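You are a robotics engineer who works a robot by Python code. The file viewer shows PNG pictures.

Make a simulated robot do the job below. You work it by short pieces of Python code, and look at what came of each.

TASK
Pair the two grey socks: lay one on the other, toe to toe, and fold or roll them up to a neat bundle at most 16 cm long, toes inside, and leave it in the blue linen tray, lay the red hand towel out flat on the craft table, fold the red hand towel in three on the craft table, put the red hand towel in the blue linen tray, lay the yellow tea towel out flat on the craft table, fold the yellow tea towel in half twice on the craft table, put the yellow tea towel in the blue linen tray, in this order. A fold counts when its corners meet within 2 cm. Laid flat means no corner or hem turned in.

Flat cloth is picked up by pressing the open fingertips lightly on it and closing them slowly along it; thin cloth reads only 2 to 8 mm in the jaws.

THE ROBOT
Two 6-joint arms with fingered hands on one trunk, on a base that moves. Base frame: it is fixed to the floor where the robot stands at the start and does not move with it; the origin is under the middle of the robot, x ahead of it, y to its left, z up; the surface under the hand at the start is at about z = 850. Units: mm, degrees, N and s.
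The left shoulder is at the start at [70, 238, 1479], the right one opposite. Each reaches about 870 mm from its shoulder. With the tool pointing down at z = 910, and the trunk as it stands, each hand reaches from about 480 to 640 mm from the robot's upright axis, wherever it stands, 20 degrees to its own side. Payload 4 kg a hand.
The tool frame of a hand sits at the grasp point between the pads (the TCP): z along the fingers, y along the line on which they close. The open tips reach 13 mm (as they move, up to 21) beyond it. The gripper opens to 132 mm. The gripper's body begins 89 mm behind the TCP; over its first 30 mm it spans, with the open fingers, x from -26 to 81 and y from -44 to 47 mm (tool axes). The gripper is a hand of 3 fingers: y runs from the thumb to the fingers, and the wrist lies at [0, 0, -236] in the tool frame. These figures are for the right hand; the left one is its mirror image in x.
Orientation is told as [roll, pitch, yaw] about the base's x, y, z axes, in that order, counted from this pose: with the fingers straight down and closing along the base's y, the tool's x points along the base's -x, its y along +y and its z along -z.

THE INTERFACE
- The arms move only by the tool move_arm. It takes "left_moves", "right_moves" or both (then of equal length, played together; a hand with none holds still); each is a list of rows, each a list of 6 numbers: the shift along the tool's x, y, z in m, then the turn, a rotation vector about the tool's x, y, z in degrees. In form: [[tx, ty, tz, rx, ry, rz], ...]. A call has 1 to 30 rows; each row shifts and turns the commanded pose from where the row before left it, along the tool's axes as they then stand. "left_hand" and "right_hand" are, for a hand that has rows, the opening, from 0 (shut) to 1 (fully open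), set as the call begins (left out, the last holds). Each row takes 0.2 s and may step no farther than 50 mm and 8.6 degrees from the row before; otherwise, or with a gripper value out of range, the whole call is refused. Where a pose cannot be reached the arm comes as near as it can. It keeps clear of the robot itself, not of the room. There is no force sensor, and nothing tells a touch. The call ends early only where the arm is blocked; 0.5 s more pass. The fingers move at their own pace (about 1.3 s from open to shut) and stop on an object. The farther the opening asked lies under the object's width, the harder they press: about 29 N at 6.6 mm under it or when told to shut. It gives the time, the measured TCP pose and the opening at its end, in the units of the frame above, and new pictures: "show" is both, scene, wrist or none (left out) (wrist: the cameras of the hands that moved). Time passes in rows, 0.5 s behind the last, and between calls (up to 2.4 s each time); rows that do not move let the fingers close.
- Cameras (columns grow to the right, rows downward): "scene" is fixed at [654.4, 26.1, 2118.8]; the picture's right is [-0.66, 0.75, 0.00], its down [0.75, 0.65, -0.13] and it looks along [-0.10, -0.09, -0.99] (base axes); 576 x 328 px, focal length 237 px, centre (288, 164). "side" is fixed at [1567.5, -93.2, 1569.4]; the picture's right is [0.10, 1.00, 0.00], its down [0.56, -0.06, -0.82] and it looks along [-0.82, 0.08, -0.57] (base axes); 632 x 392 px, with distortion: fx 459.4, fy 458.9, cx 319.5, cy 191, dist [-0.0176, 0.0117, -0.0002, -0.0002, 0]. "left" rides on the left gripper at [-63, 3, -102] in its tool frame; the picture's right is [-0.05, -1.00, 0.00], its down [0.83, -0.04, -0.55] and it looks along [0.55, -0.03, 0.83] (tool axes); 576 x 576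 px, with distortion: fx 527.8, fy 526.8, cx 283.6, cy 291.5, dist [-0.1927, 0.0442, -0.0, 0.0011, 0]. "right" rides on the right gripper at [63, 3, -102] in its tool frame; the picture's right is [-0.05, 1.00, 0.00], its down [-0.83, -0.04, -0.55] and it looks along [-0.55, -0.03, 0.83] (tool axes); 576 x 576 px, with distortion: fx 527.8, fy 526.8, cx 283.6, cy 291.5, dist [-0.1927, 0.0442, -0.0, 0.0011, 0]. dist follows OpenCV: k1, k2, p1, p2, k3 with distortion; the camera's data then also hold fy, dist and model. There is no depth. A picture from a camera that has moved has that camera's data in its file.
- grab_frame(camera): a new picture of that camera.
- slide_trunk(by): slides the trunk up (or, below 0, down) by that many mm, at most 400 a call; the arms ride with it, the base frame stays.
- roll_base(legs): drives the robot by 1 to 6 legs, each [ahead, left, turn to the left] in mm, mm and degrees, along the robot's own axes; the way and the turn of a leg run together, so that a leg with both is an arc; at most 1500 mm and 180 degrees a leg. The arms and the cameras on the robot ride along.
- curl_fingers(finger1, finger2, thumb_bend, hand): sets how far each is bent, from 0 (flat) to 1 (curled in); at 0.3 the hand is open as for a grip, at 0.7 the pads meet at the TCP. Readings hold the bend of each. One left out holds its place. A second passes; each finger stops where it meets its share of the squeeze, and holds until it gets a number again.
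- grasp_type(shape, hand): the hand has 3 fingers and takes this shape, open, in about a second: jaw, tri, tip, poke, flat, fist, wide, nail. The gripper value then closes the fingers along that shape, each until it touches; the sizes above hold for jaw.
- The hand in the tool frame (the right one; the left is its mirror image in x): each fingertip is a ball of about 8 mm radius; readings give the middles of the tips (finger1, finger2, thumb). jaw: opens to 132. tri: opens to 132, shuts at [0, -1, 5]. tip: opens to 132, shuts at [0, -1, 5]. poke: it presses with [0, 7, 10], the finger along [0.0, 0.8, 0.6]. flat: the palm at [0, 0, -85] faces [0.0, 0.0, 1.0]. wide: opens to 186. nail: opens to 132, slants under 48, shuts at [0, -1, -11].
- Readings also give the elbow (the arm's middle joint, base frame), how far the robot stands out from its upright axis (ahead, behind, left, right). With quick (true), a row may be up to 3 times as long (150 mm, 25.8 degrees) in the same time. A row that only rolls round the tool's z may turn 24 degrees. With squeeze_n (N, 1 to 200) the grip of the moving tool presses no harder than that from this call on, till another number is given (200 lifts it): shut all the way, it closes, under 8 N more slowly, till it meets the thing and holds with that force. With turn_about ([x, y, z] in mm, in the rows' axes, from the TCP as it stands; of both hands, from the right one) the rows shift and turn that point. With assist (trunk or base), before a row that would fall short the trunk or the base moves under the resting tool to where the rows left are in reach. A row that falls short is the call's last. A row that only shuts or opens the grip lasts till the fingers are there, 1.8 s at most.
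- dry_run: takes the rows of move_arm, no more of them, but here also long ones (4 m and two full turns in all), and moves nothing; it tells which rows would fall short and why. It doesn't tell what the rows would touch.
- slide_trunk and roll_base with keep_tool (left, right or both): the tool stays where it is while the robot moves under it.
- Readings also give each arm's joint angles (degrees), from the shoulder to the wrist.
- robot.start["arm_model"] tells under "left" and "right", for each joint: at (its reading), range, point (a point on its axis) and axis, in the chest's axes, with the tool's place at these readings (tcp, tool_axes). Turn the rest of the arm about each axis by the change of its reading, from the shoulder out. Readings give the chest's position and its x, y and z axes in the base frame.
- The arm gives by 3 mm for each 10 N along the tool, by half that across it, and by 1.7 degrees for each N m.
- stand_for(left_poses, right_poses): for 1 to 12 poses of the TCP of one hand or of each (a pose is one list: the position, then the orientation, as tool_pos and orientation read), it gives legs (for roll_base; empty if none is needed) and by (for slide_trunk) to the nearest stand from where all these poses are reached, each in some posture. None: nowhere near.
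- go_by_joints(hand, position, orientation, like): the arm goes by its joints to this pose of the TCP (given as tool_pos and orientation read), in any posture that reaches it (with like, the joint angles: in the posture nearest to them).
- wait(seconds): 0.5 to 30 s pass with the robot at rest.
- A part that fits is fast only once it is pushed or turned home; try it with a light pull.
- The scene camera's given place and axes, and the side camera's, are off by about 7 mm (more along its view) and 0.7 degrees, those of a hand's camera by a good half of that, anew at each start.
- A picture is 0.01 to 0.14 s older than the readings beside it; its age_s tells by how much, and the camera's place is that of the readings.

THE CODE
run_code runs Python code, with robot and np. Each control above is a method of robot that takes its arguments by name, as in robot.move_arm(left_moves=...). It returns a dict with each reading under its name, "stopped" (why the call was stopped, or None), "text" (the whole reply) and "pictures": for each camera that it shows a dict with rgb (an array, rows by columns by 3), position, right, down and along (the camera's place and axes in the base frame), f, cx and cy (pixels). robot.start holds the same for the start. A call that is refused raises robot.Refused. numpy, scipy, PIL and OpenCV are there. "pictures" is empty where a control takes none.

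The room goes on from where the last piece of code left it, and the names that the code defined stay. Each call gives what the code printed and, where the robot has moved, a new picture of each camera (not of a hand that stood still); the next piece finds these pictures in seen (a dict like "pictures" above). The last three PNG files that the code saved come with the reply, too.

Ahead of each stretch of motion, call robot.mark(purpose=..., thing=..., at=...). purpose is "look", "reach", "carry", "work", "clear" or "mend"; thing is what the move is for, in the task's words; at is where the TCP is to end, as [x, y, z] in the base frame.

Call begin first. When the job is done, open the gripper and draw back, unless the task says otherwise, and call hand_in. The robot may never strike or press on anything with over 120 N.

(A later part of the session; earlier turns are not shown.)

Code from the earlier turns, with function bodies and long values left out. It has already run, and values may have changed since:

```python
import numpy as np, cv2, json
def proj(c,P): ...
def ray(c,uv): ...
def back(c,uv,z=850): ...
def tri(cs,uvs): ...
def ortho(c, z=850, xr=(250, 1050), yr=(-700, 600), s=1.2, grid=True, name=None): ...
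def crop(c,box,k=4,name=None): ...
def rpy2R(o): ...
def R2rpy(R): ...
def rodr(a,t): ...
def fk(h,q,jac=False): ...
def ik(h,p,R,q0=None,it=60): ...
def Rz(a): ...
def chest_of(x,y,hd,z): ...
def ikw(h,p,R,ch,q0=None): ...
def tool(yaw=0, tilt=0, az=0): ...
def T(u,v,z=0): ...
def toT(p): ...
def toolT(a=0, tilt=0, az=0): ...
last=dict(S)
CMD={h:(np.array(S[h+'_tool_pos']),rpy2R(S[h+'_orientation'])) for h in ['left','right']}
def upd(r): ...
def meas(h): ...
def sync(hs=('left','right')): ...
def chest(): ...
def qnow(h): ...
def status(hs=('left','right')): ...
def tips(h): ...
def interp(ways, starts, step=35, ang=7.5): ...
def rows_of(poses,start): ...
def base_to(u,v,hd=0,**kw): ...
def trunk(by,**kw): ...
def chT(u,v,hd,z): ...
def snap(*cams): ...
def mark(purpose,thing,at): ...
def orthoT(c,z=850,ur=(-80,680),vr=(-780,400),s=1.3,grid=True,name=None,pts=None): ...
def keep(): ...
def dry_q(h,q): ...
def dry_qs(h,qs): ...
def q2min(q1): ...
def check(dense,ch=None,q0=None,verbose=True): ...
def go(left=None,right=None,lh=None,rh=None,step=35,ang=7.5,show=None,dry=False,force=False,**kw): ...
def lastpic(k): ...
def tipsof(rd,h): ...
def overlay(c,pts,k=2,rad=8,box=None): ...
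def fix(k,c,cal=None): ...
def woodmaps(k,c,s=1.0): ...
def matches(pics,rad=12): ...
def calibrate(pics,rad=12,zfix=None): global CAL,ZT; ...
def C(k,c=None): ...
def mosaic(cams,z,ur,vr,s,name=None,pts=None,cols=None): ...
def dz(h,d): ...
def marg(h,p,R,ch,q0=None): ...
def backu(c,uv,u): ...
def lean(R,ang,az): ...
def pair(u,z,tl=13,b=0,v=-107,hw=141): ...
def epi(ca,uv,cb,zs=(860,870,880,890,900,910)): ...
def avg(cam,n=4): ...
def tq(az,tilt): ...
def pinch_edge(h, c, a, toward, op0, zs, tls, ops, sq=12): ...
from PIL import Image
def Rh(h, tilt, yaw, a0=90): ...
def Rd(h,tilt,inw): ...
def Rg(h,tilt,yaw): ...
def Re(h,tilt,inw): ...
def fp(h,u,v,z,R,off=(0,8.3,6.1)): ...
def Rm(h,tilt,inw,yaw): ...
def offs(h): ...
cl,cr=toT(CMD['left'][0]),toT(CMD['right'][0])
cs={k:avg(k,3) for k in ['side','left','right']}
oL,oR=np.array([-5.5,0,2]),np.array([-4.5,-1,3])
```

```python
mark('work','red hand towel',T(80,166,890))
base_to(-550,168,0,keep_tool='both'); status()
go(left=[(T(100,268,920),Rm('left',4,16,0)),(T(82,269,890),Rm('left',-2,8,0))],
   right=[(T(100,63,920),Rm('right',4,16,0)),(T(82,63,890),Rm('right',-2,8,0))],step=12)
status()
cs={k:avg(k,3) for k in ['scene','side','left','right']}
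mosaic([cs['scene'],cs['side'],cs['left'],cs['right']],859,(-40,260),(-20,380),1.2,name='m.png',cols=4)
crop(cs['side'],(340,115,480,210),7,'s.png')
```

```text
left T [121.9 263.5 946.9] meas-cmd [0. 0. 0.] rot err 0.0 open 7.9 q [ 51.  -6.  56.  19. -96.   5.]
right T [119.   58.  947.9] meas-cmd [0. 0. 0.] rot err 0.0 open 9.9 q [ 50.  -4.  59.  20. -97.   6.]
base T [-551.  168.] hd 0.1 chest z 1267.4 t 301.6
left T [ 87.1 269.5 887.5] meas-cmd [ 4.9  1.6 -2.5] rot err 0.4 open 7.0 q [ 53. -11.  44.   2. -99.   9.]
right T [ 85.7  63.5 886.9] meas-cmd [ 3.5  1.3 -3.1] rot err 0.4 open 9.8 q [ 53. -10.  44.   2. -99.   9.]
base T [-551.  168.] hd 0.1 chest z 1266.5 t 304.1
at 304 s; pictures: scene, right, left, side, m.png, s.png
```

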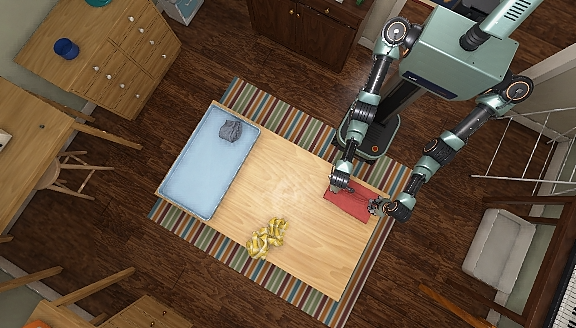

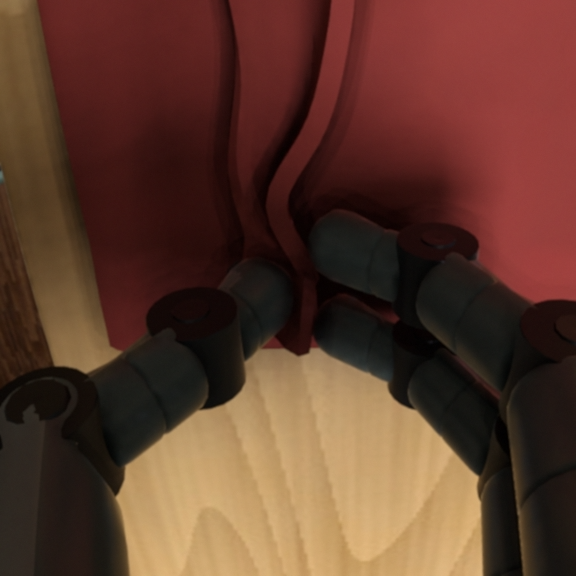

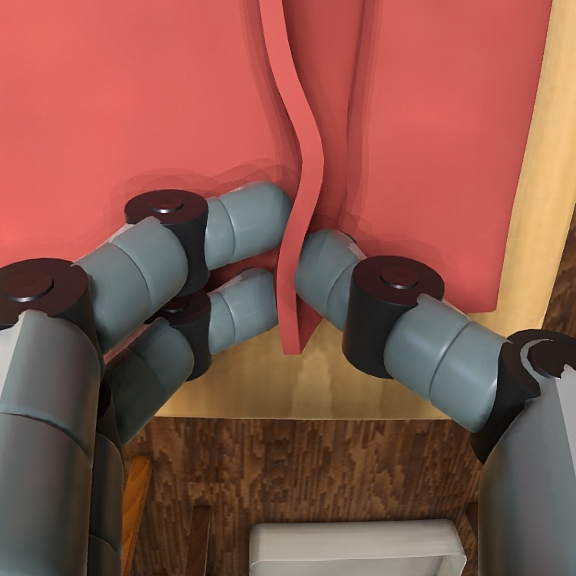

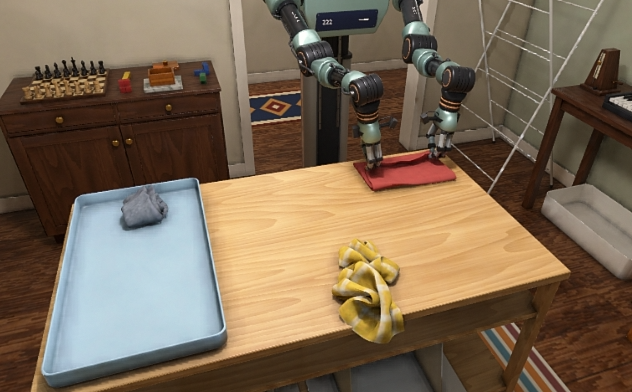

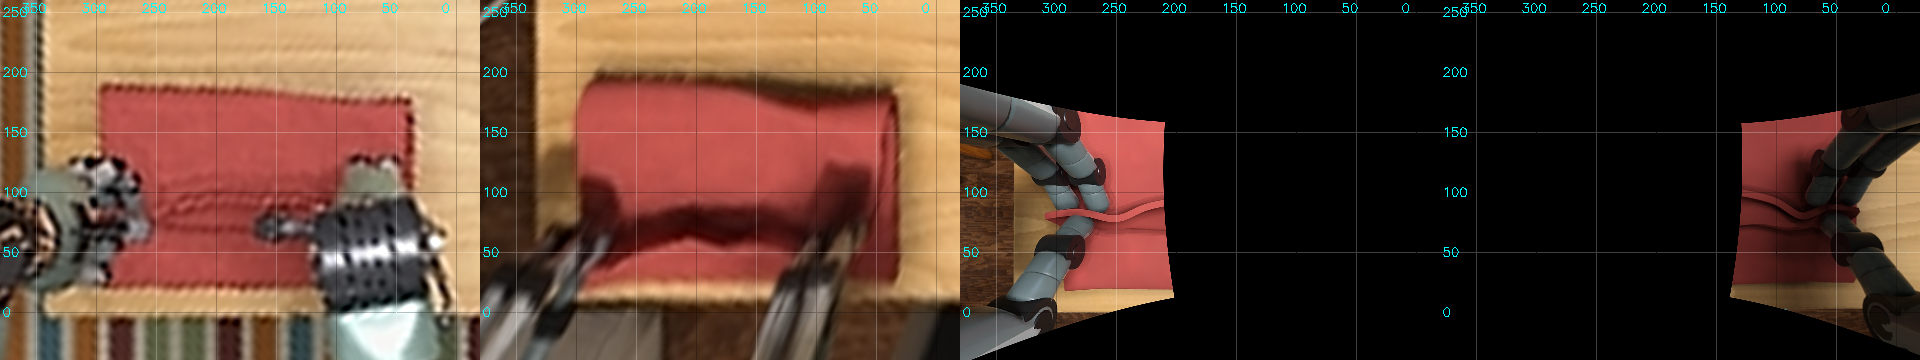

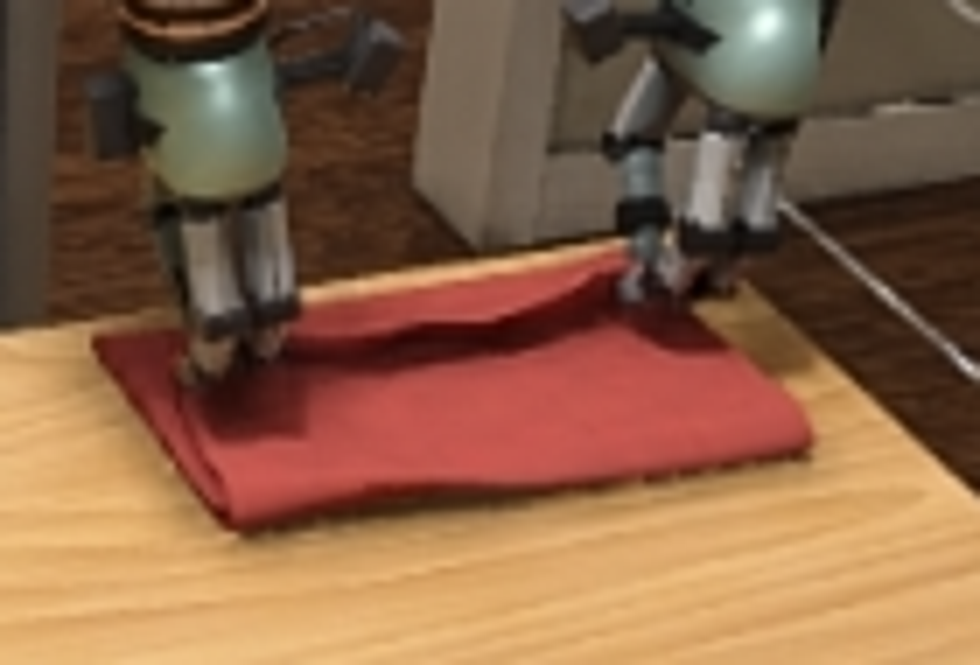

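```python
oL,oR=np.array([4.5,0.5,-2.5]),np.array([3.5,0.5,-3])
mark('work','red hand towel',T(70,166,888))
go(left=[(T(*(np.array([63,270,889])-oL)),Rm('left',24,21,0))],right=[(T(*(np.array([76,61,889])-oR)),Rm('right',24,21,0))],step=8,ang=6)
status()
cs={k:avg(k,3) for k in ['scene','side','left','right']}
mosaic([cs['scene'],cs['side'],cs['left'],cs['right']],859,(-40,260),(-20,380),1.2,name='m.png',cols=4)
crop(cs['side'],(340,115,480,210),7,'s.png')
```

```text
left T [ 61.8 270.  888. ] meas-cmd [ 3.1  1.2 -3.5] rot err 0.1 open 6.9 q [ 25.  -8.  88.  13. -89.  -0.]
right T [ 74.2  60.9 888.5] meas-cmd [ 1.6  0.7 -3.5] rot err 0.1 open 9.8 q [ 27.  -7.  85.  14. -88.   0.]
base T [-551.  168.] hd 0.1 chest z 1266.8 t 306.3
at 306 s; pictures: scene, right, left, side, m.png, s.png
```

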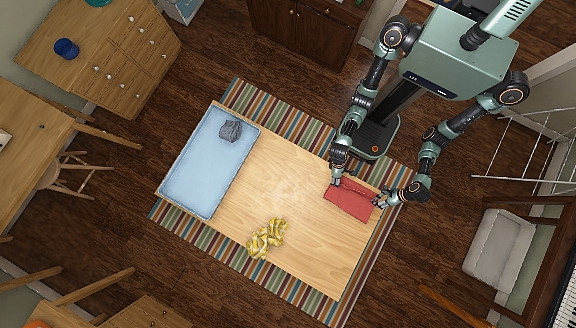

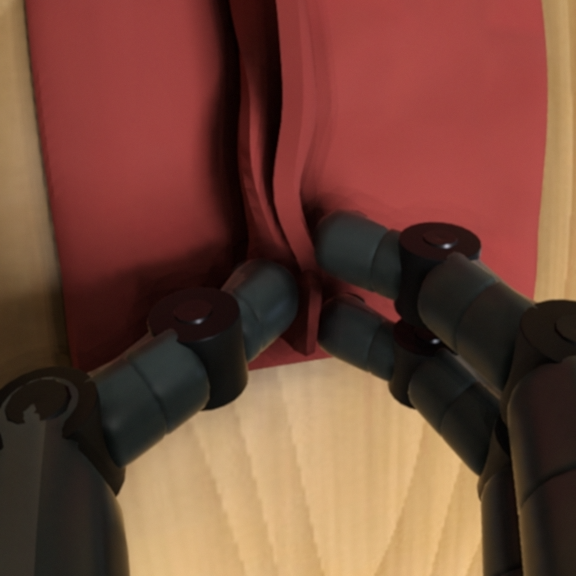

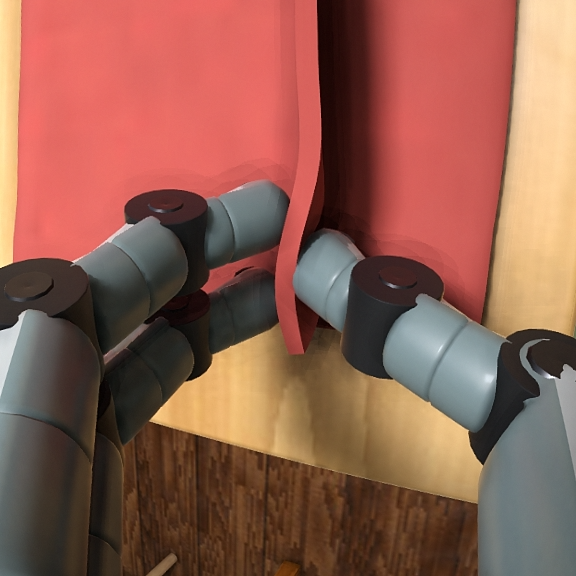

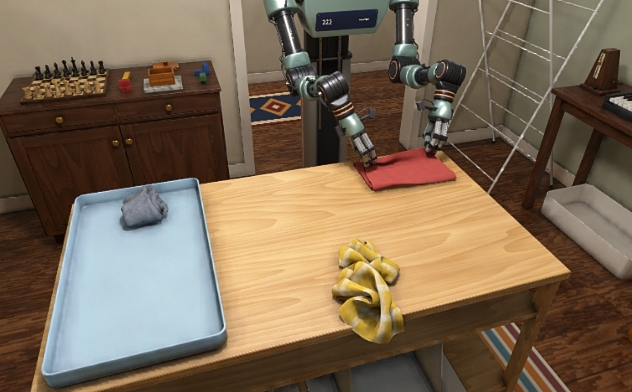

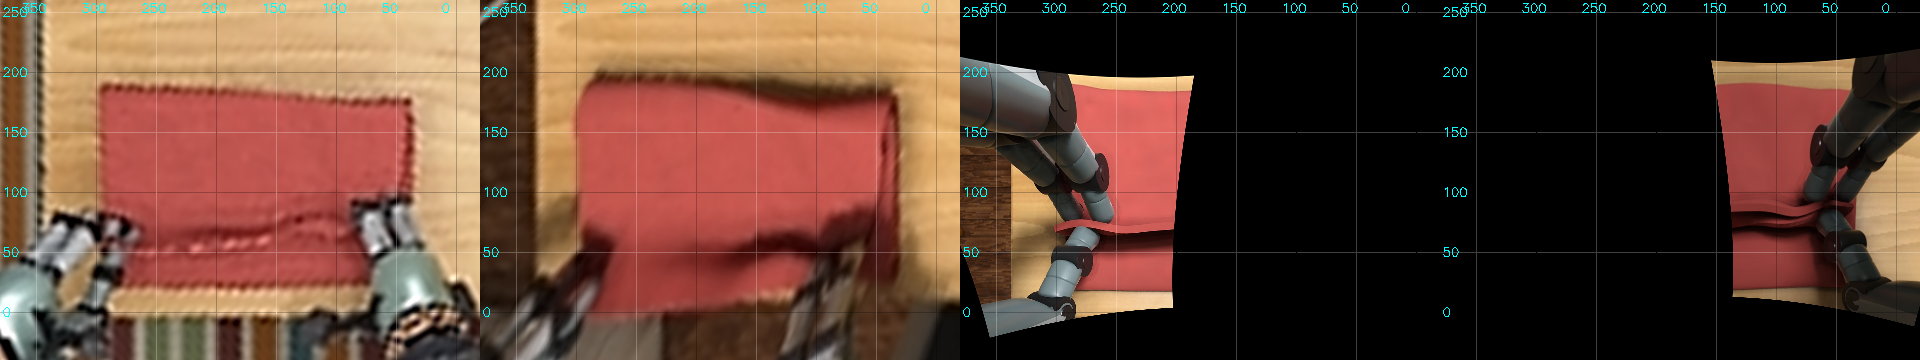

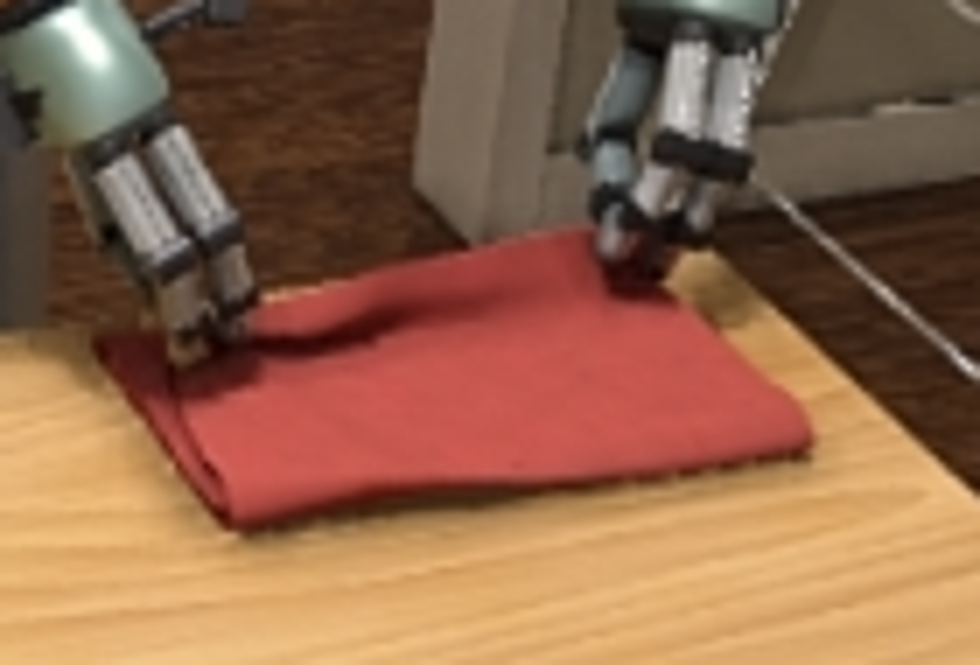

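```python
oL=np.array([3,0,-3.5])
go(left=[(T(*(np.array([42,270,885])-oL)),Rm('left',24,22,0))],step=7,ang=6)
status()
cs={k:avg(k,3) for k in ['scene','side','left','right']}
mosaic([cs['scene'],cs['side'],cs['left'],cs['right']],859,(-40,260),(-20,380),1.2,name='m.png',cols=4)
crop(cs['side'],(340,115,480,210),7,'s.png')
```

```text
left T [ 41.3 270.  886. ] meas-cmd [ 2.3  0.5 -2.5] rot err 0.1 open 6.6 q [ 21.  -8.  92.  14. -90.  -0.]
right T [ 74.6  61.4 888.6] meas-cmd [ 1.9  1.3 -3.4] rot err 0.1 open 9.8 q [ 27.  -7.  84.  14. -88.   0.]
base T [-551.  168.] hd 0.1 chest z 1266.8 t 308.0
at 308 s; pictures: scene, left, side, m.png, s.png
```

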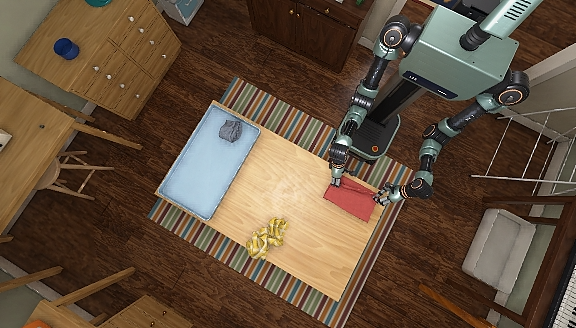

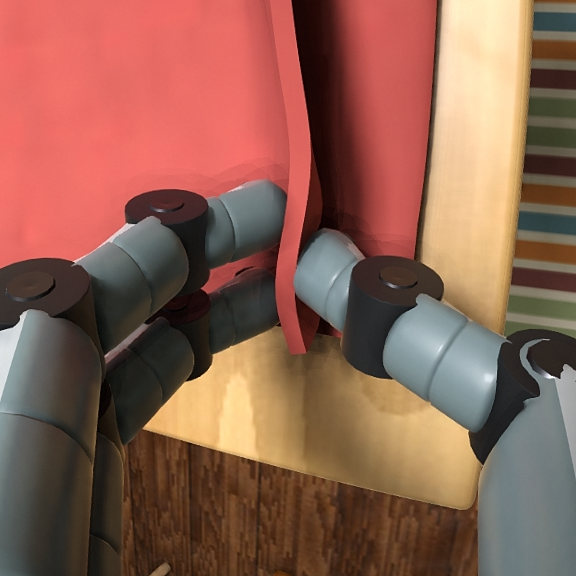

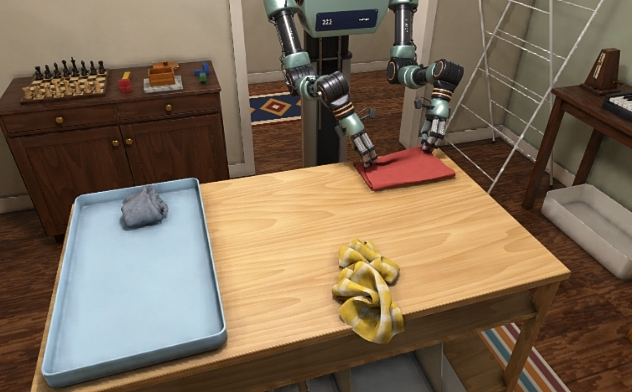

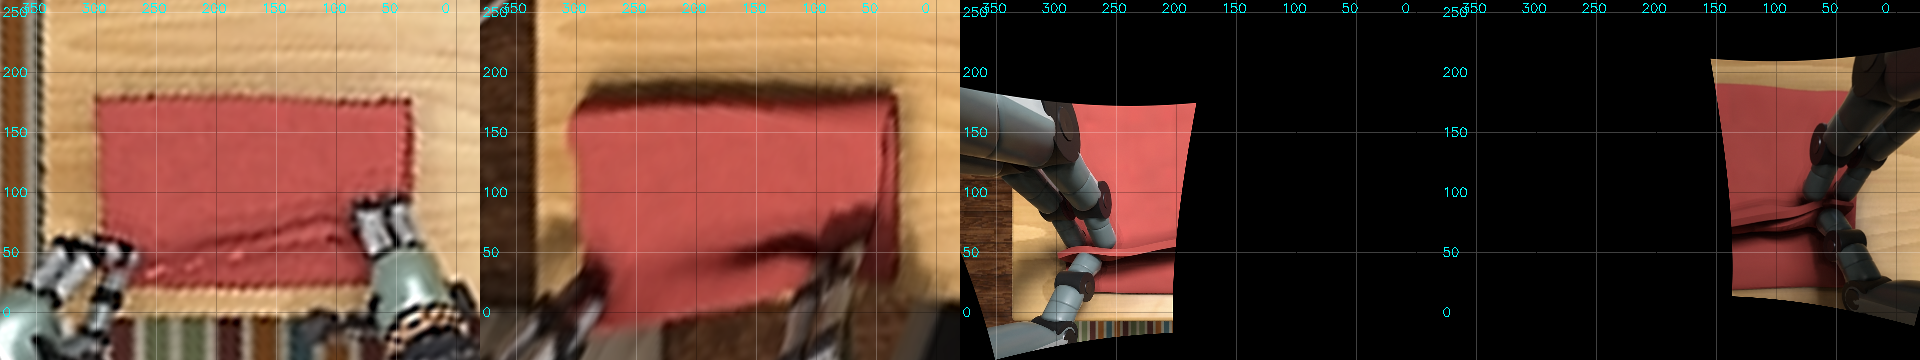

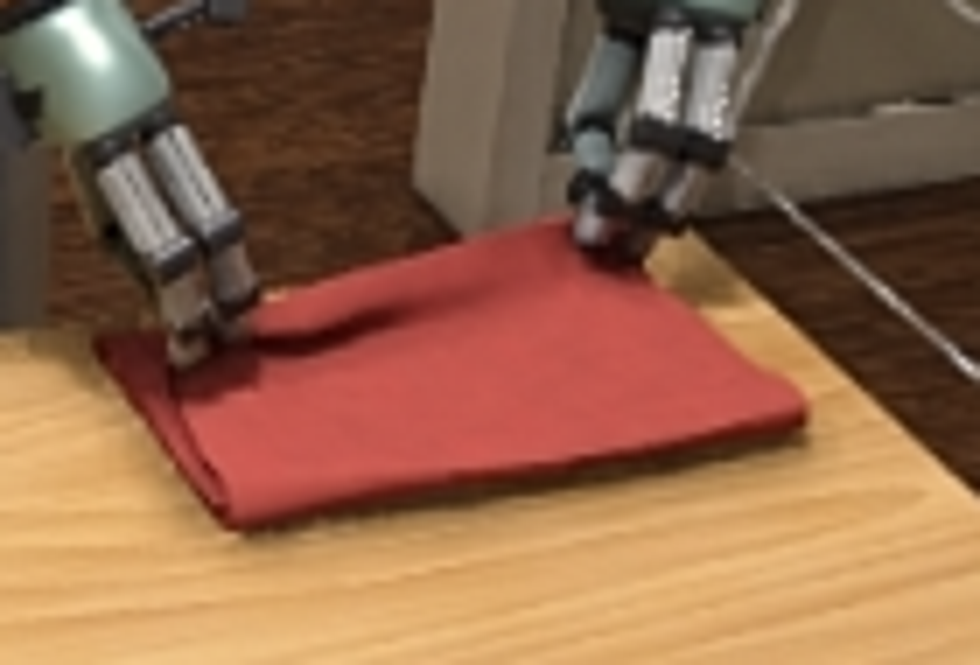

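```python
mark('clear','red hand towel',T(15,166,890))
go(left=[(T(27,270,889),Rm('left',21,22,0)),(T(5,270,889),Rm('left',14,22,0))],
   right=[(T(58,60,890),Rm('right',20,21,0)),(T(12,60,885),Rm('right',10,22,0))],step=8,ang=6,lh=0.2,rh=0.2)
status()
for h in ('left','right'): print(last[h+'_opening'],toT(tips(h)).round(1).tolist())
cs={k:avg(k,3) for k in ['scene','side','left','right']}
mosaic([cs['scene'],cs['side'],cs['left'],cs['right']],861,(-40,260),(-20,380),1.2,name='m.png',cols=4)
crop(cs['side'],(340,115,480,210),7,'s.png')
```

```text
left T [  9.3 271.3 886.4] meas-cmd [ 3.9  2.2 -2.6] rot err 0.3 open 27.7 q [  22.   -8.   93.   15. -101.    4.]
right T [ 15.   60.9 883.7] meas-cmd [ 2.8  1.5 -1.3] rot err 0.2 open 27.2 q [  26.   -6.   88.   16. -103.    6.]
base T [-551.  168.] hd 0.1 chest z 1266.8 t 310.8
27.7 [[29.0, 258.1, 892.1], [31.7, 280.3, 882.3], [-12.6, 269.7, 877.4]]
27.2 [[35.5, 73.6, 887.7], [37.6, 51.3, 878.2], [-7.5, 62.6, 876.1]]
at 311 s; pictures: scene, right, left, side, m.png, s.png
```

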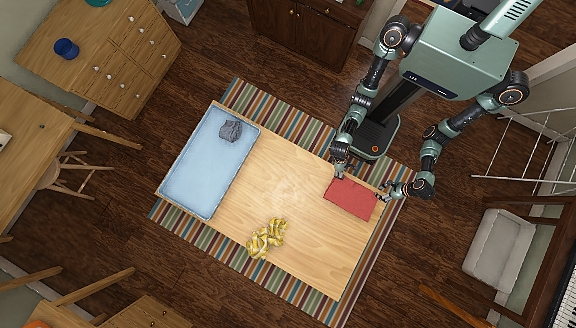

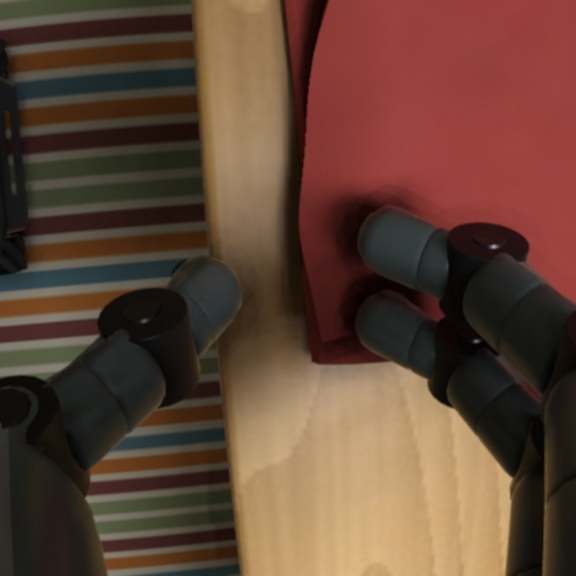

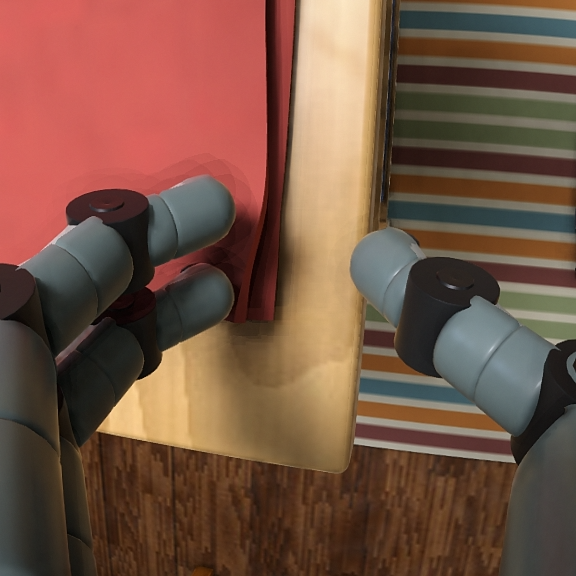

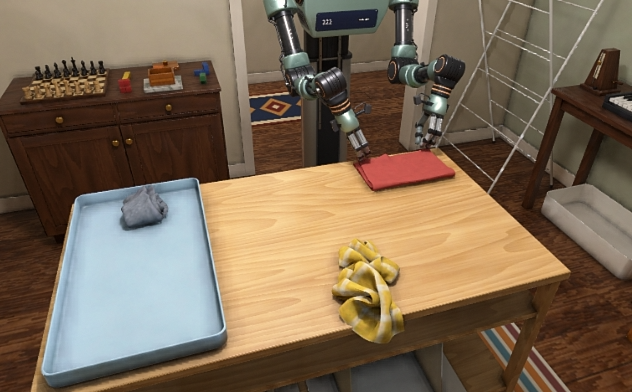

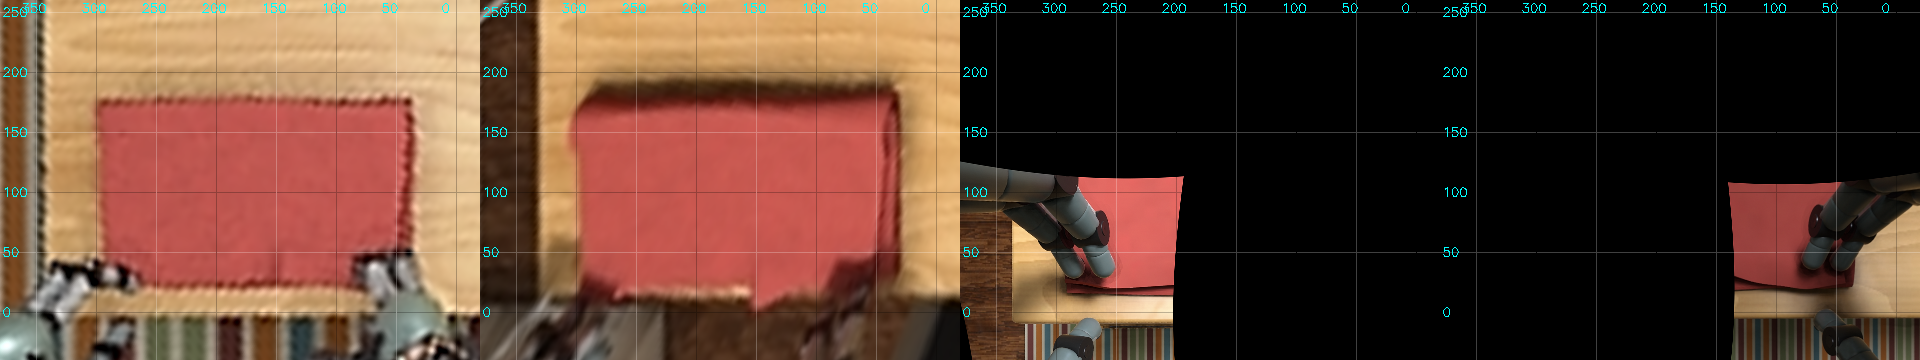

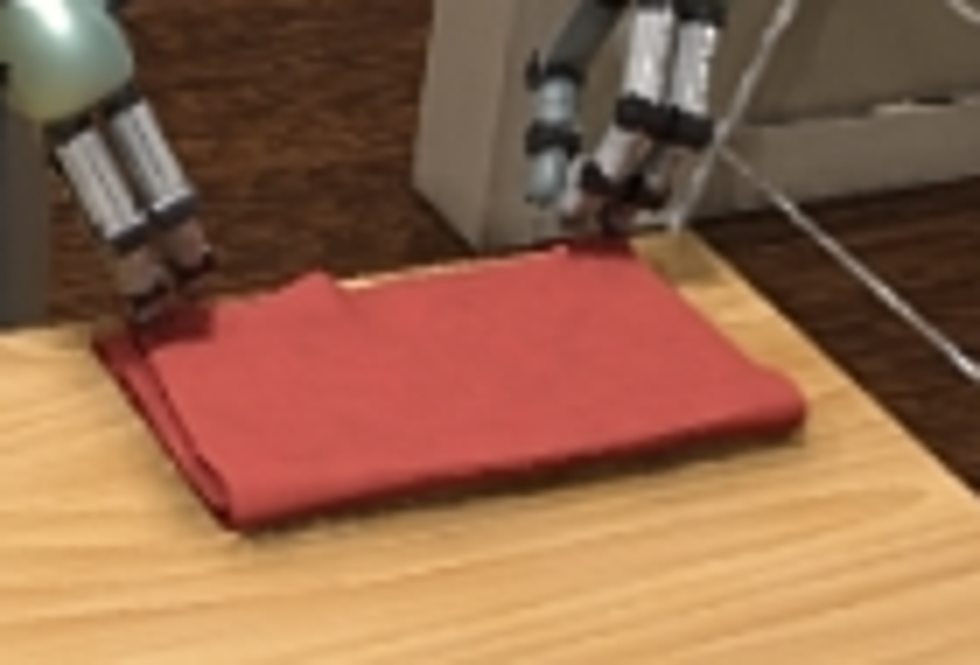

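```python
RL,RR=Rg('left',45,36),Rg('right',45,36)
mark('reach','red hand towel',fp('left',40,268,925,RL)[0])
go(left=[(T(15,272,905),Rm('left',22,20,8)),fp('left',40,266,925,RL)],right=[(T(18,60,905),Rm('right',20,20,8)),fp('right',42,68,925,RR)],step=15,ang=8)
for h in ('left','right'):
    upd(robot.curl_fingers(finger1=0.7,finger2=0.7,thumb_bend=0.2,hand=h))
status()
cs={k:avg(k,3) for k in ['scene','side','left','right']}
mosaic([cs['scene'],cs['side'],cs['left'],cs['right']],861,(-40,260),(-20,380),1.2,name='m.png',cols=4)
crop(cs['side'],(340,115,480,210),7,'s.png')
```

```text
left T [ 36.8 273.9 922.6] meas-cmd [ 4.6  2.9 -0.8] rot err 0.2 open 69.2 q [ 13.  -8. 105.  18. -81. -34.]
right T [ 37.  63. 922.] meas-cmd [ 2.9  1.7 -1.4] rot err 0.4 open 50.8 q [ 13.  -7. 105.  18. -81. -33.]
base T [-551.  168.] hd 0.1 chest z 1268.0 t 315.2
at 315 s; pictures: scene, right, left, side, m.png, s.png
```

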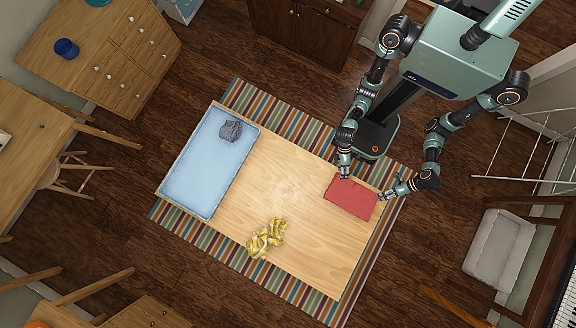

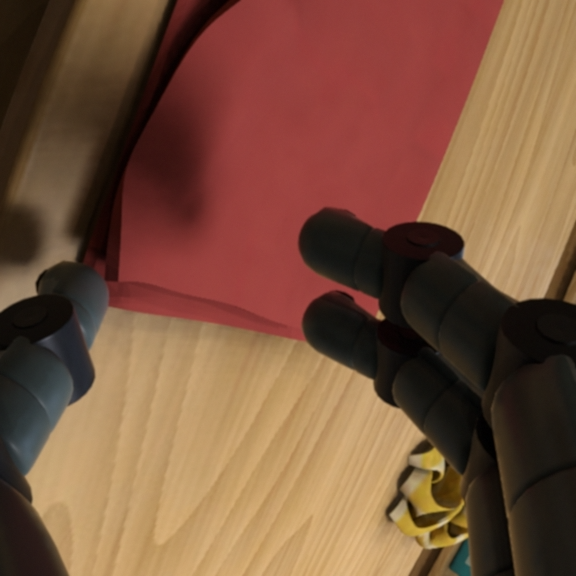

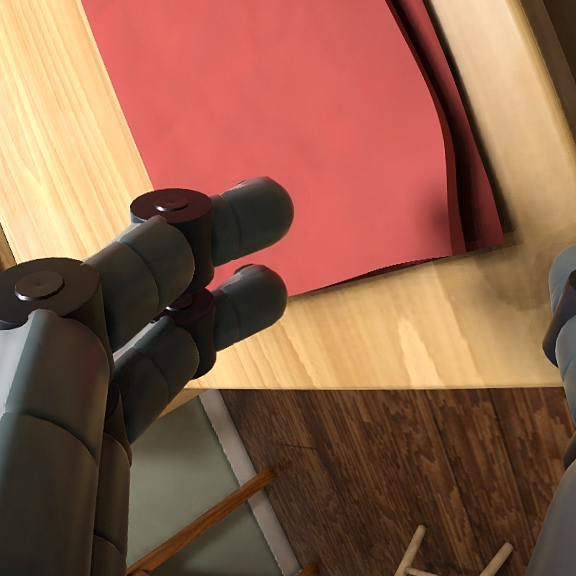

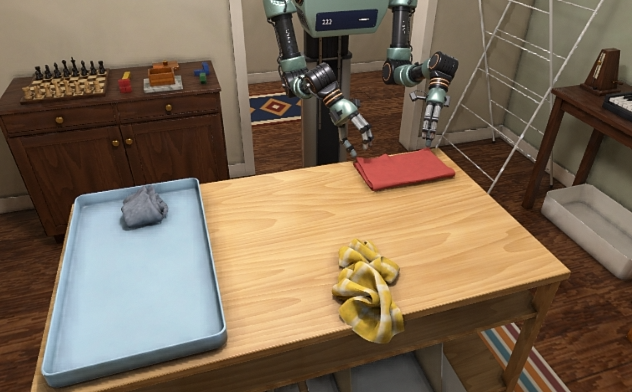

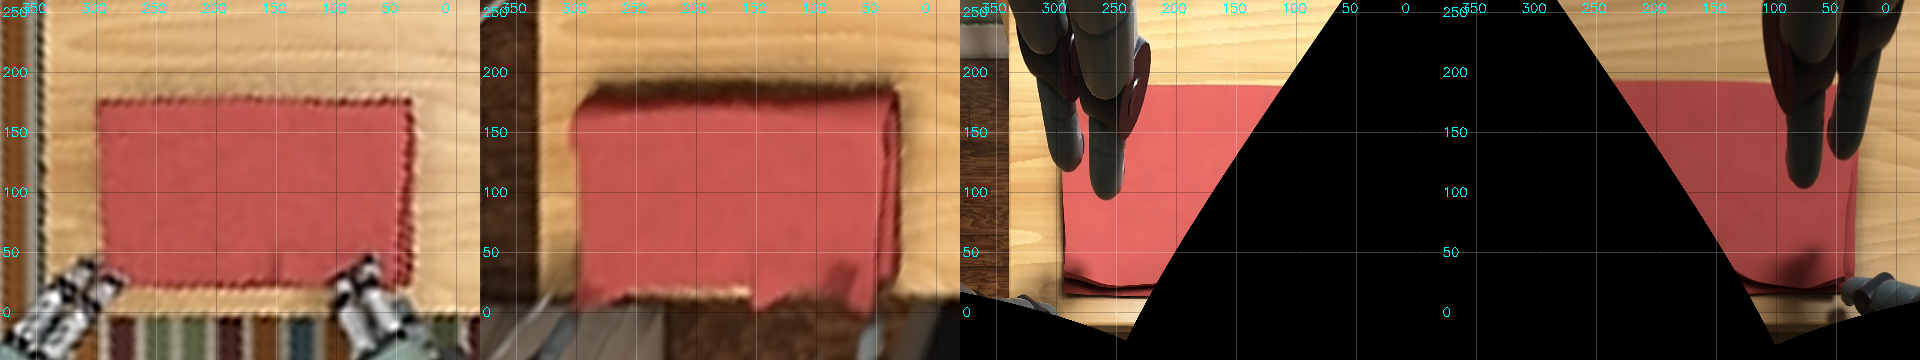

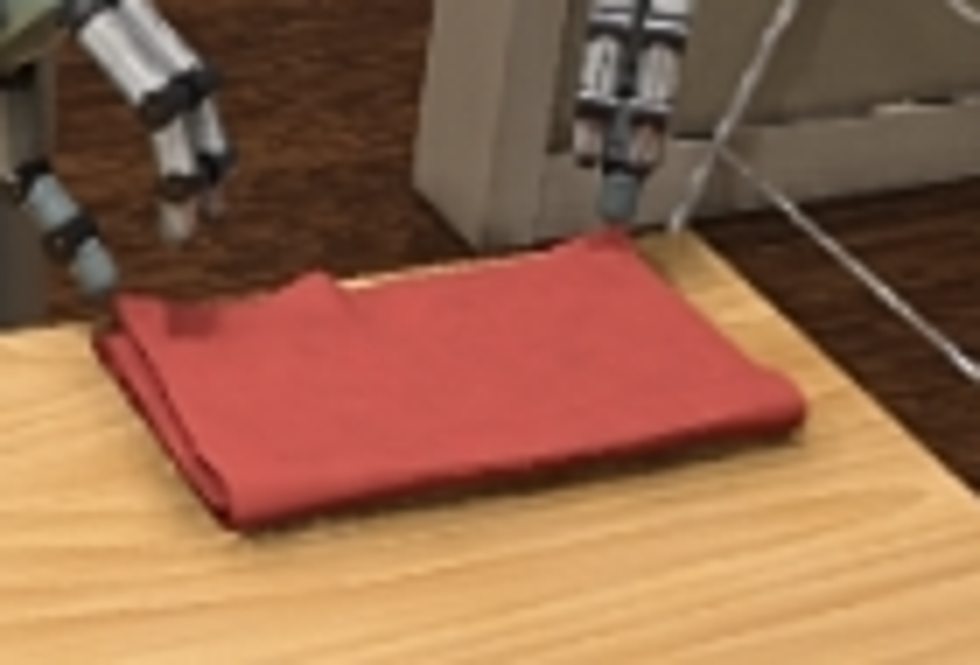

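```python
def t3(ks,uvs):
    p,e=tri([cs[k] for k in ks],uvs); return toT(p).round(1),e
print('top R',t3(['side','right'],[(357.1,157.4),(119,281)]))
print('crease R',t3(['side','right'],[(353.6,163.6),(100,308)]))
print('top L',t3(['side','left'],[(429.3,148.1),(452,255)]))
print('crease L',toT(back(cs['left'],(502,243),855)).round(1))
Image.fromarray(np.hstack([np.array(Image.fromarray(np.clip(cs['right']['rgb'][130:380,20:270].astype(float)*1.5,0,255).astype(np.uint8)).resize((750,750),Image.BICUBIC)),np.array(Image.fromarray(cs['left']['rgb'][80:330,320:570].astype(np.uint8)).resize((750,750),Image.BICUBIC))])).save('r.png')
```

```text
top R (array([ 22.3,  47.8, 873.9]), [1.3, 1.3])
crease R (array([ 29.7,  34.5, 858.7]), [1.3, 1.3])
top L (array([ 27.7, 291.5, 871. ]), [0.3, 0.3])
crease L [[ 20.5 294.9 855. ]]
at 315 s; pictures: r.png
```

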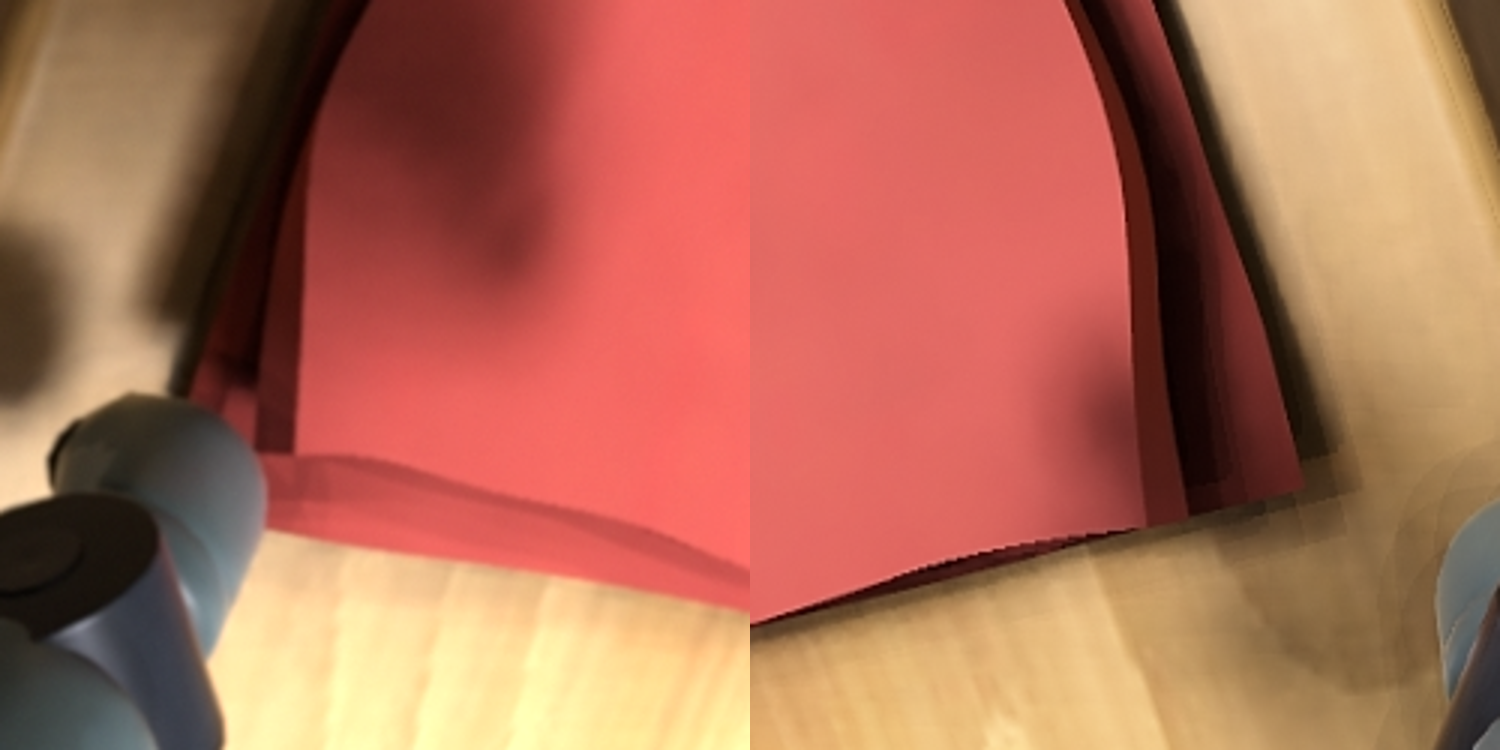

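```python
oL,oR=np.array([3.5,1.5,-1]),np.array([2.5,1,-1.2])
def fq(h,u,v,z,R): 
    o=oL if h=='left' else oR
    return fp(h,u-o[0],v-o[1],z-o[2],R)
mark('work','red hand towel',fq('right',45,62,868,RR)[0])
go(left=[fq('left',48,264,885,RL),fq('left',51,264,866.5,RL)],right=[fq('right',43,78,888,RR),fq('right',43,78,869,RR)],step=12)
for h in ('left','right'): print(last[h+'_opening'],toT(tips(h)).round(1).tolist(),offs(h).round(1))
go(right=[fq('right',43,64,868.5,RR)],step=5)
for h in ('left','right'): print(last[h+'_opening'],toT(tips(h)).round(1).tolist(),offs(h).round(1))
cs={k:avg(k,3) for k in ['scene','side','left','right']}
crop(cs['side'],(340,115,480,210),7,'s.png')
```

```text
STOPPED: stopped in row 6 (right hand): the arm was blocked; the commanded pose is now the measured one
['stopped in row 6 (right hand): the arm was blocked; the commanded pose is now the measured one']
Traceback (most recent call last):
  File "code125", line 6, in <module>
    go(left=[fq('left',48,264,885,RL),fq('left',51,264,866.5,RL)],right=[fq('right',43,78,888,RR),fq('right',43,78,869,RR)],step=12)
    ~~^^^^^^^^^^^^^^^^^^^^^^^^^^^^^^^^^^^^^^^^^^^^^^^^^^^^^^^^^^^^^^^^^^^^^^^^^^^^^^^^^^^^^^^^^^^^^^^^^^^^^^^^^^^^^^^^^^^^^^^^^^^^^^
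  File "code11", line 34, in go
    print(msgs); sync(list(d)); raise RuntimeError('stopped')
                                ^^^^^^^^^^^^^^^^^^^^^^^^^^^^^
RuntimeError: stopped
at 318 s; pictures: scene, right, left, side
```

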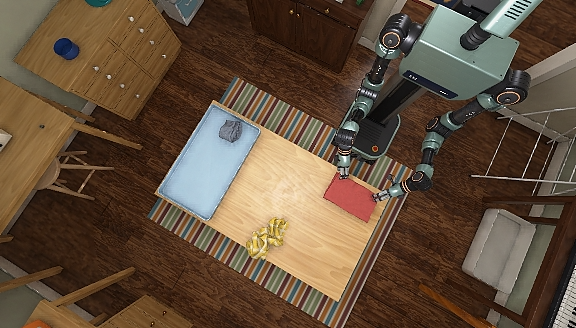

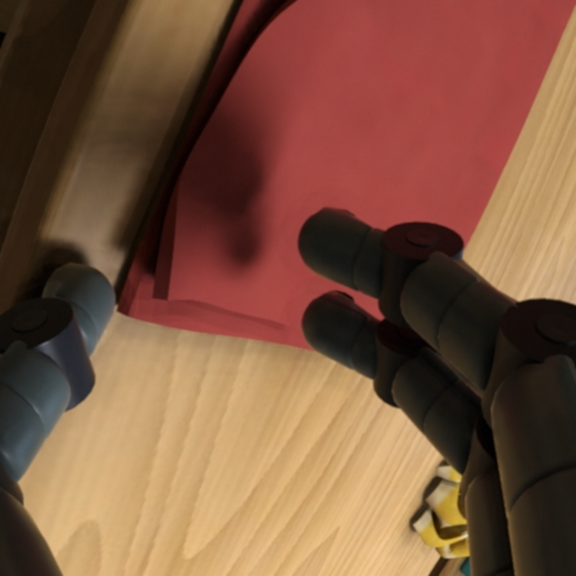

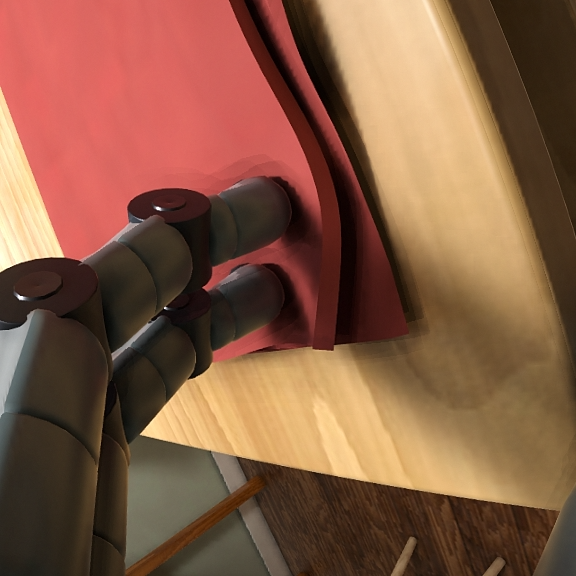

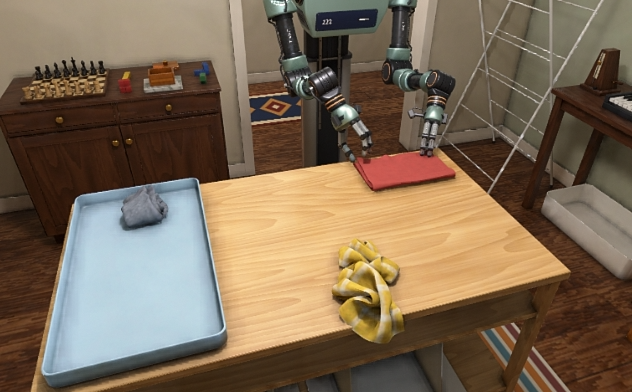

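```python
print(last['text'][:1500])
for h in ('left','right'): print(last[h+'_opening'],last[h+'_bend'],toT(tips(h)).round(1).tolist(),offs(h).round(1))
status()
```

```text
clock: 317.5
left_tool_pos: [354.1, 353.0, 866.7]
left_orientation: [44.9, -0.1, -113.7]
left_opening: 86.0
left_shape: fingers
left_bend: [0.69, 0.69, 0.29]
left_fingertips: [[-11.5, 8.6, 5.8], [11.5, 8.5, 5.2], [-0.5, -91.3, -4.0]]
left_joint angles: [10.8, -7.0, 0.0, 97.0, 19.2, -71.7, -36.7]
left_elbow: [-88.3, 358.4, 957.2]
right_tool_pos: [391.5, 147.0, 899.6]
right_orientation: [41.8, -1.6, -42.2]
right_opening: 48.1
right_shape: fingers
right_bend: [0.7, 0.7, 0.44]
right_fingertips: [[11.7, 8.1, 6.0], [-12.1, 7.7, 6.2], [-0.7, -54.0, 3.4]]
right_joint angles: [12.6, -8.7, 0.0, 102.4, 14.1, -80.5, -34.8]
right_elbow: [-1.5, -20.9, 963.9]
left joints allow a turn about the tool's z of: [130.0, -210.0]
right joints allow a turn about the tool's z of: [200.0, -130.0]
trunk travel left (down, up): [-712.0, 228.0]
robot x, y, heading: [-203.9, 128.4, 12.2]
stands out: [623.0, 272.0, 299.0, 300.0]
chest position: [-217.5, 125.8, 1267.7]
chest axes: [[0.9776, 0.2099, 0.0116], [-0.21, 0.9777, 0.0], [-0.0113, -0.0024, 0.9999]]
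stopped in row 6 (right hand): the arm was blocked; the commanded pose is now the measured one
86.0 [0.69, 0.69, 0.29] [[43.6, 255.9, 868.7], [56.7, 274.8, 869.0], [-13.0, 310.1, 805.1]] [0. 0. 0.]
48.1 [0.7, 0.7, 0.44] [[36.9, 77.3, 900.2], [50.7, 57.8, 900.4], [5.8, 38.3, 861.1]] [0. 0. 0.]
left T [ 42.1 271.2 866.7] meas-cmd [0. 0. 0.] rot err 0.0 open 86.0 q [ 11.  -7.  97.  19. -72. -37.]
right T [ 35.6  61.9 899.6] meas-cmd [0. 0. 0.] rot err 0.0 open 48.1 q [ 13.  -9. 102.  14. -80. -35.]
base T [-551.  168.] hd 0.1 chest z 1267.7 t 317.5
at 318 s; pictures: none, as the robot has not moved
```

```python
mark('mend','red hand towel',fp('right',34,76,910,RR)[0])
go(right=[fp('right',32,76,910,RR)],step=12,squeeze_n=22)
upd(robot.curl_fingers(thumb_bend=0.2,hand='right'))
for h in ('left','right'): print(last[h+'_opening'],last[h+'_bend'],toT(tips(h)).round(1).tolist(),offs(h).round(1))
```

```text
87.8 [0.7, 0.7, 0.22] [[44.2, 255.6, 867.9], [58.3, 274.4, 867.8], [-13.5, 312.1, 804.5]] [ 1.1  0.1 -0.3]
75.1 [0.7, 0.7, 0.3] [[25.3, 84.4, 908.6], [39.1, 65.0, 908.0], [-20.9, 37.2, 846.5]] [ 0.3 -1.  -1.5]
at 320 s; pictures: scene, right, side
```

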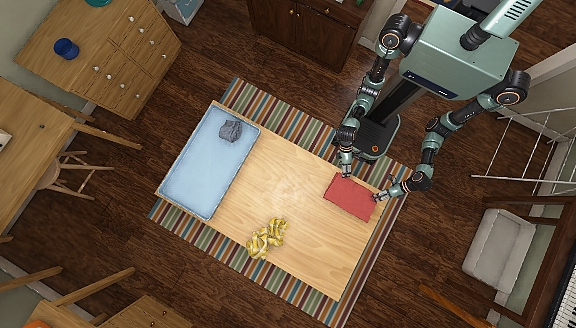

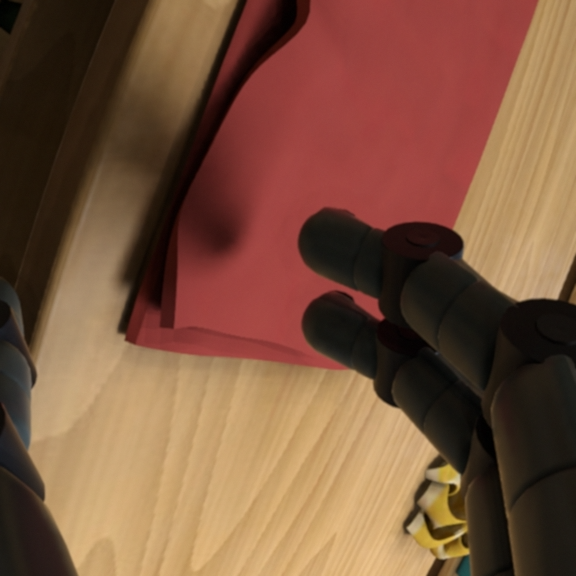

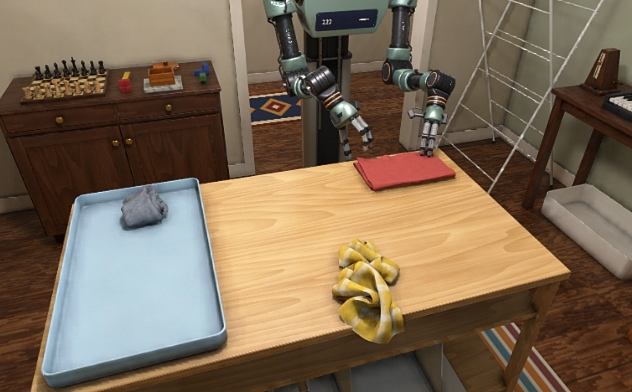

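```python
oL,oR=np.array([1,0,-0.3]),np.array([0.8,-0.5,-1.2])
mark('work','red hand towel',fq('right',42,64,868,RR)[0])
go(right=[fq('right',36,78,885,RR),fq('right',41,79,869,RR)],step=10)
for h in ('left','right'): print(last[h+'_opening'],toT(tips(h)).round(1).tolist(),offs(h).round(1))
go(right=[fq('right',42,64,868.5,RR)],step=5)
for h in ('left','right'): print(last[h+'_opening'],toT(tips(h)).round(1).tolist(),offs(h).round(1))
cs={k:avg(k,3) for k in ['scene','side','left','right']}
crop(cs['side'],(340,115,480,210),7,'s.png')
```

```text
89.7 [[44.1, 255.7, 867.9], [57.7, 275.0, 868.3], [-15.8, 313.0, 803.9]] [ 1.1  0.2 -0.3]
82.5 [[34.9, 88.8, 869.0], [48.7, 69.4, 868.4], [-18.3, 36.8, 804.6]] [ 1.7  0.  -1.3]
84.1 [[42.9, 256.0, 868.9], [56.2, 275.1, 868.7], [-11.6, 309.9, 806.4]] [-0.4  0.3  0.1]
83.0 [[33.3, 75.2, 869.3], [47.7, 56.2, 869.5], [-20.0, 22.7, 806.5]] [-0.9  1.4 -0.5]
at 323 s; pictures: scene, right, left, side, s.png
```

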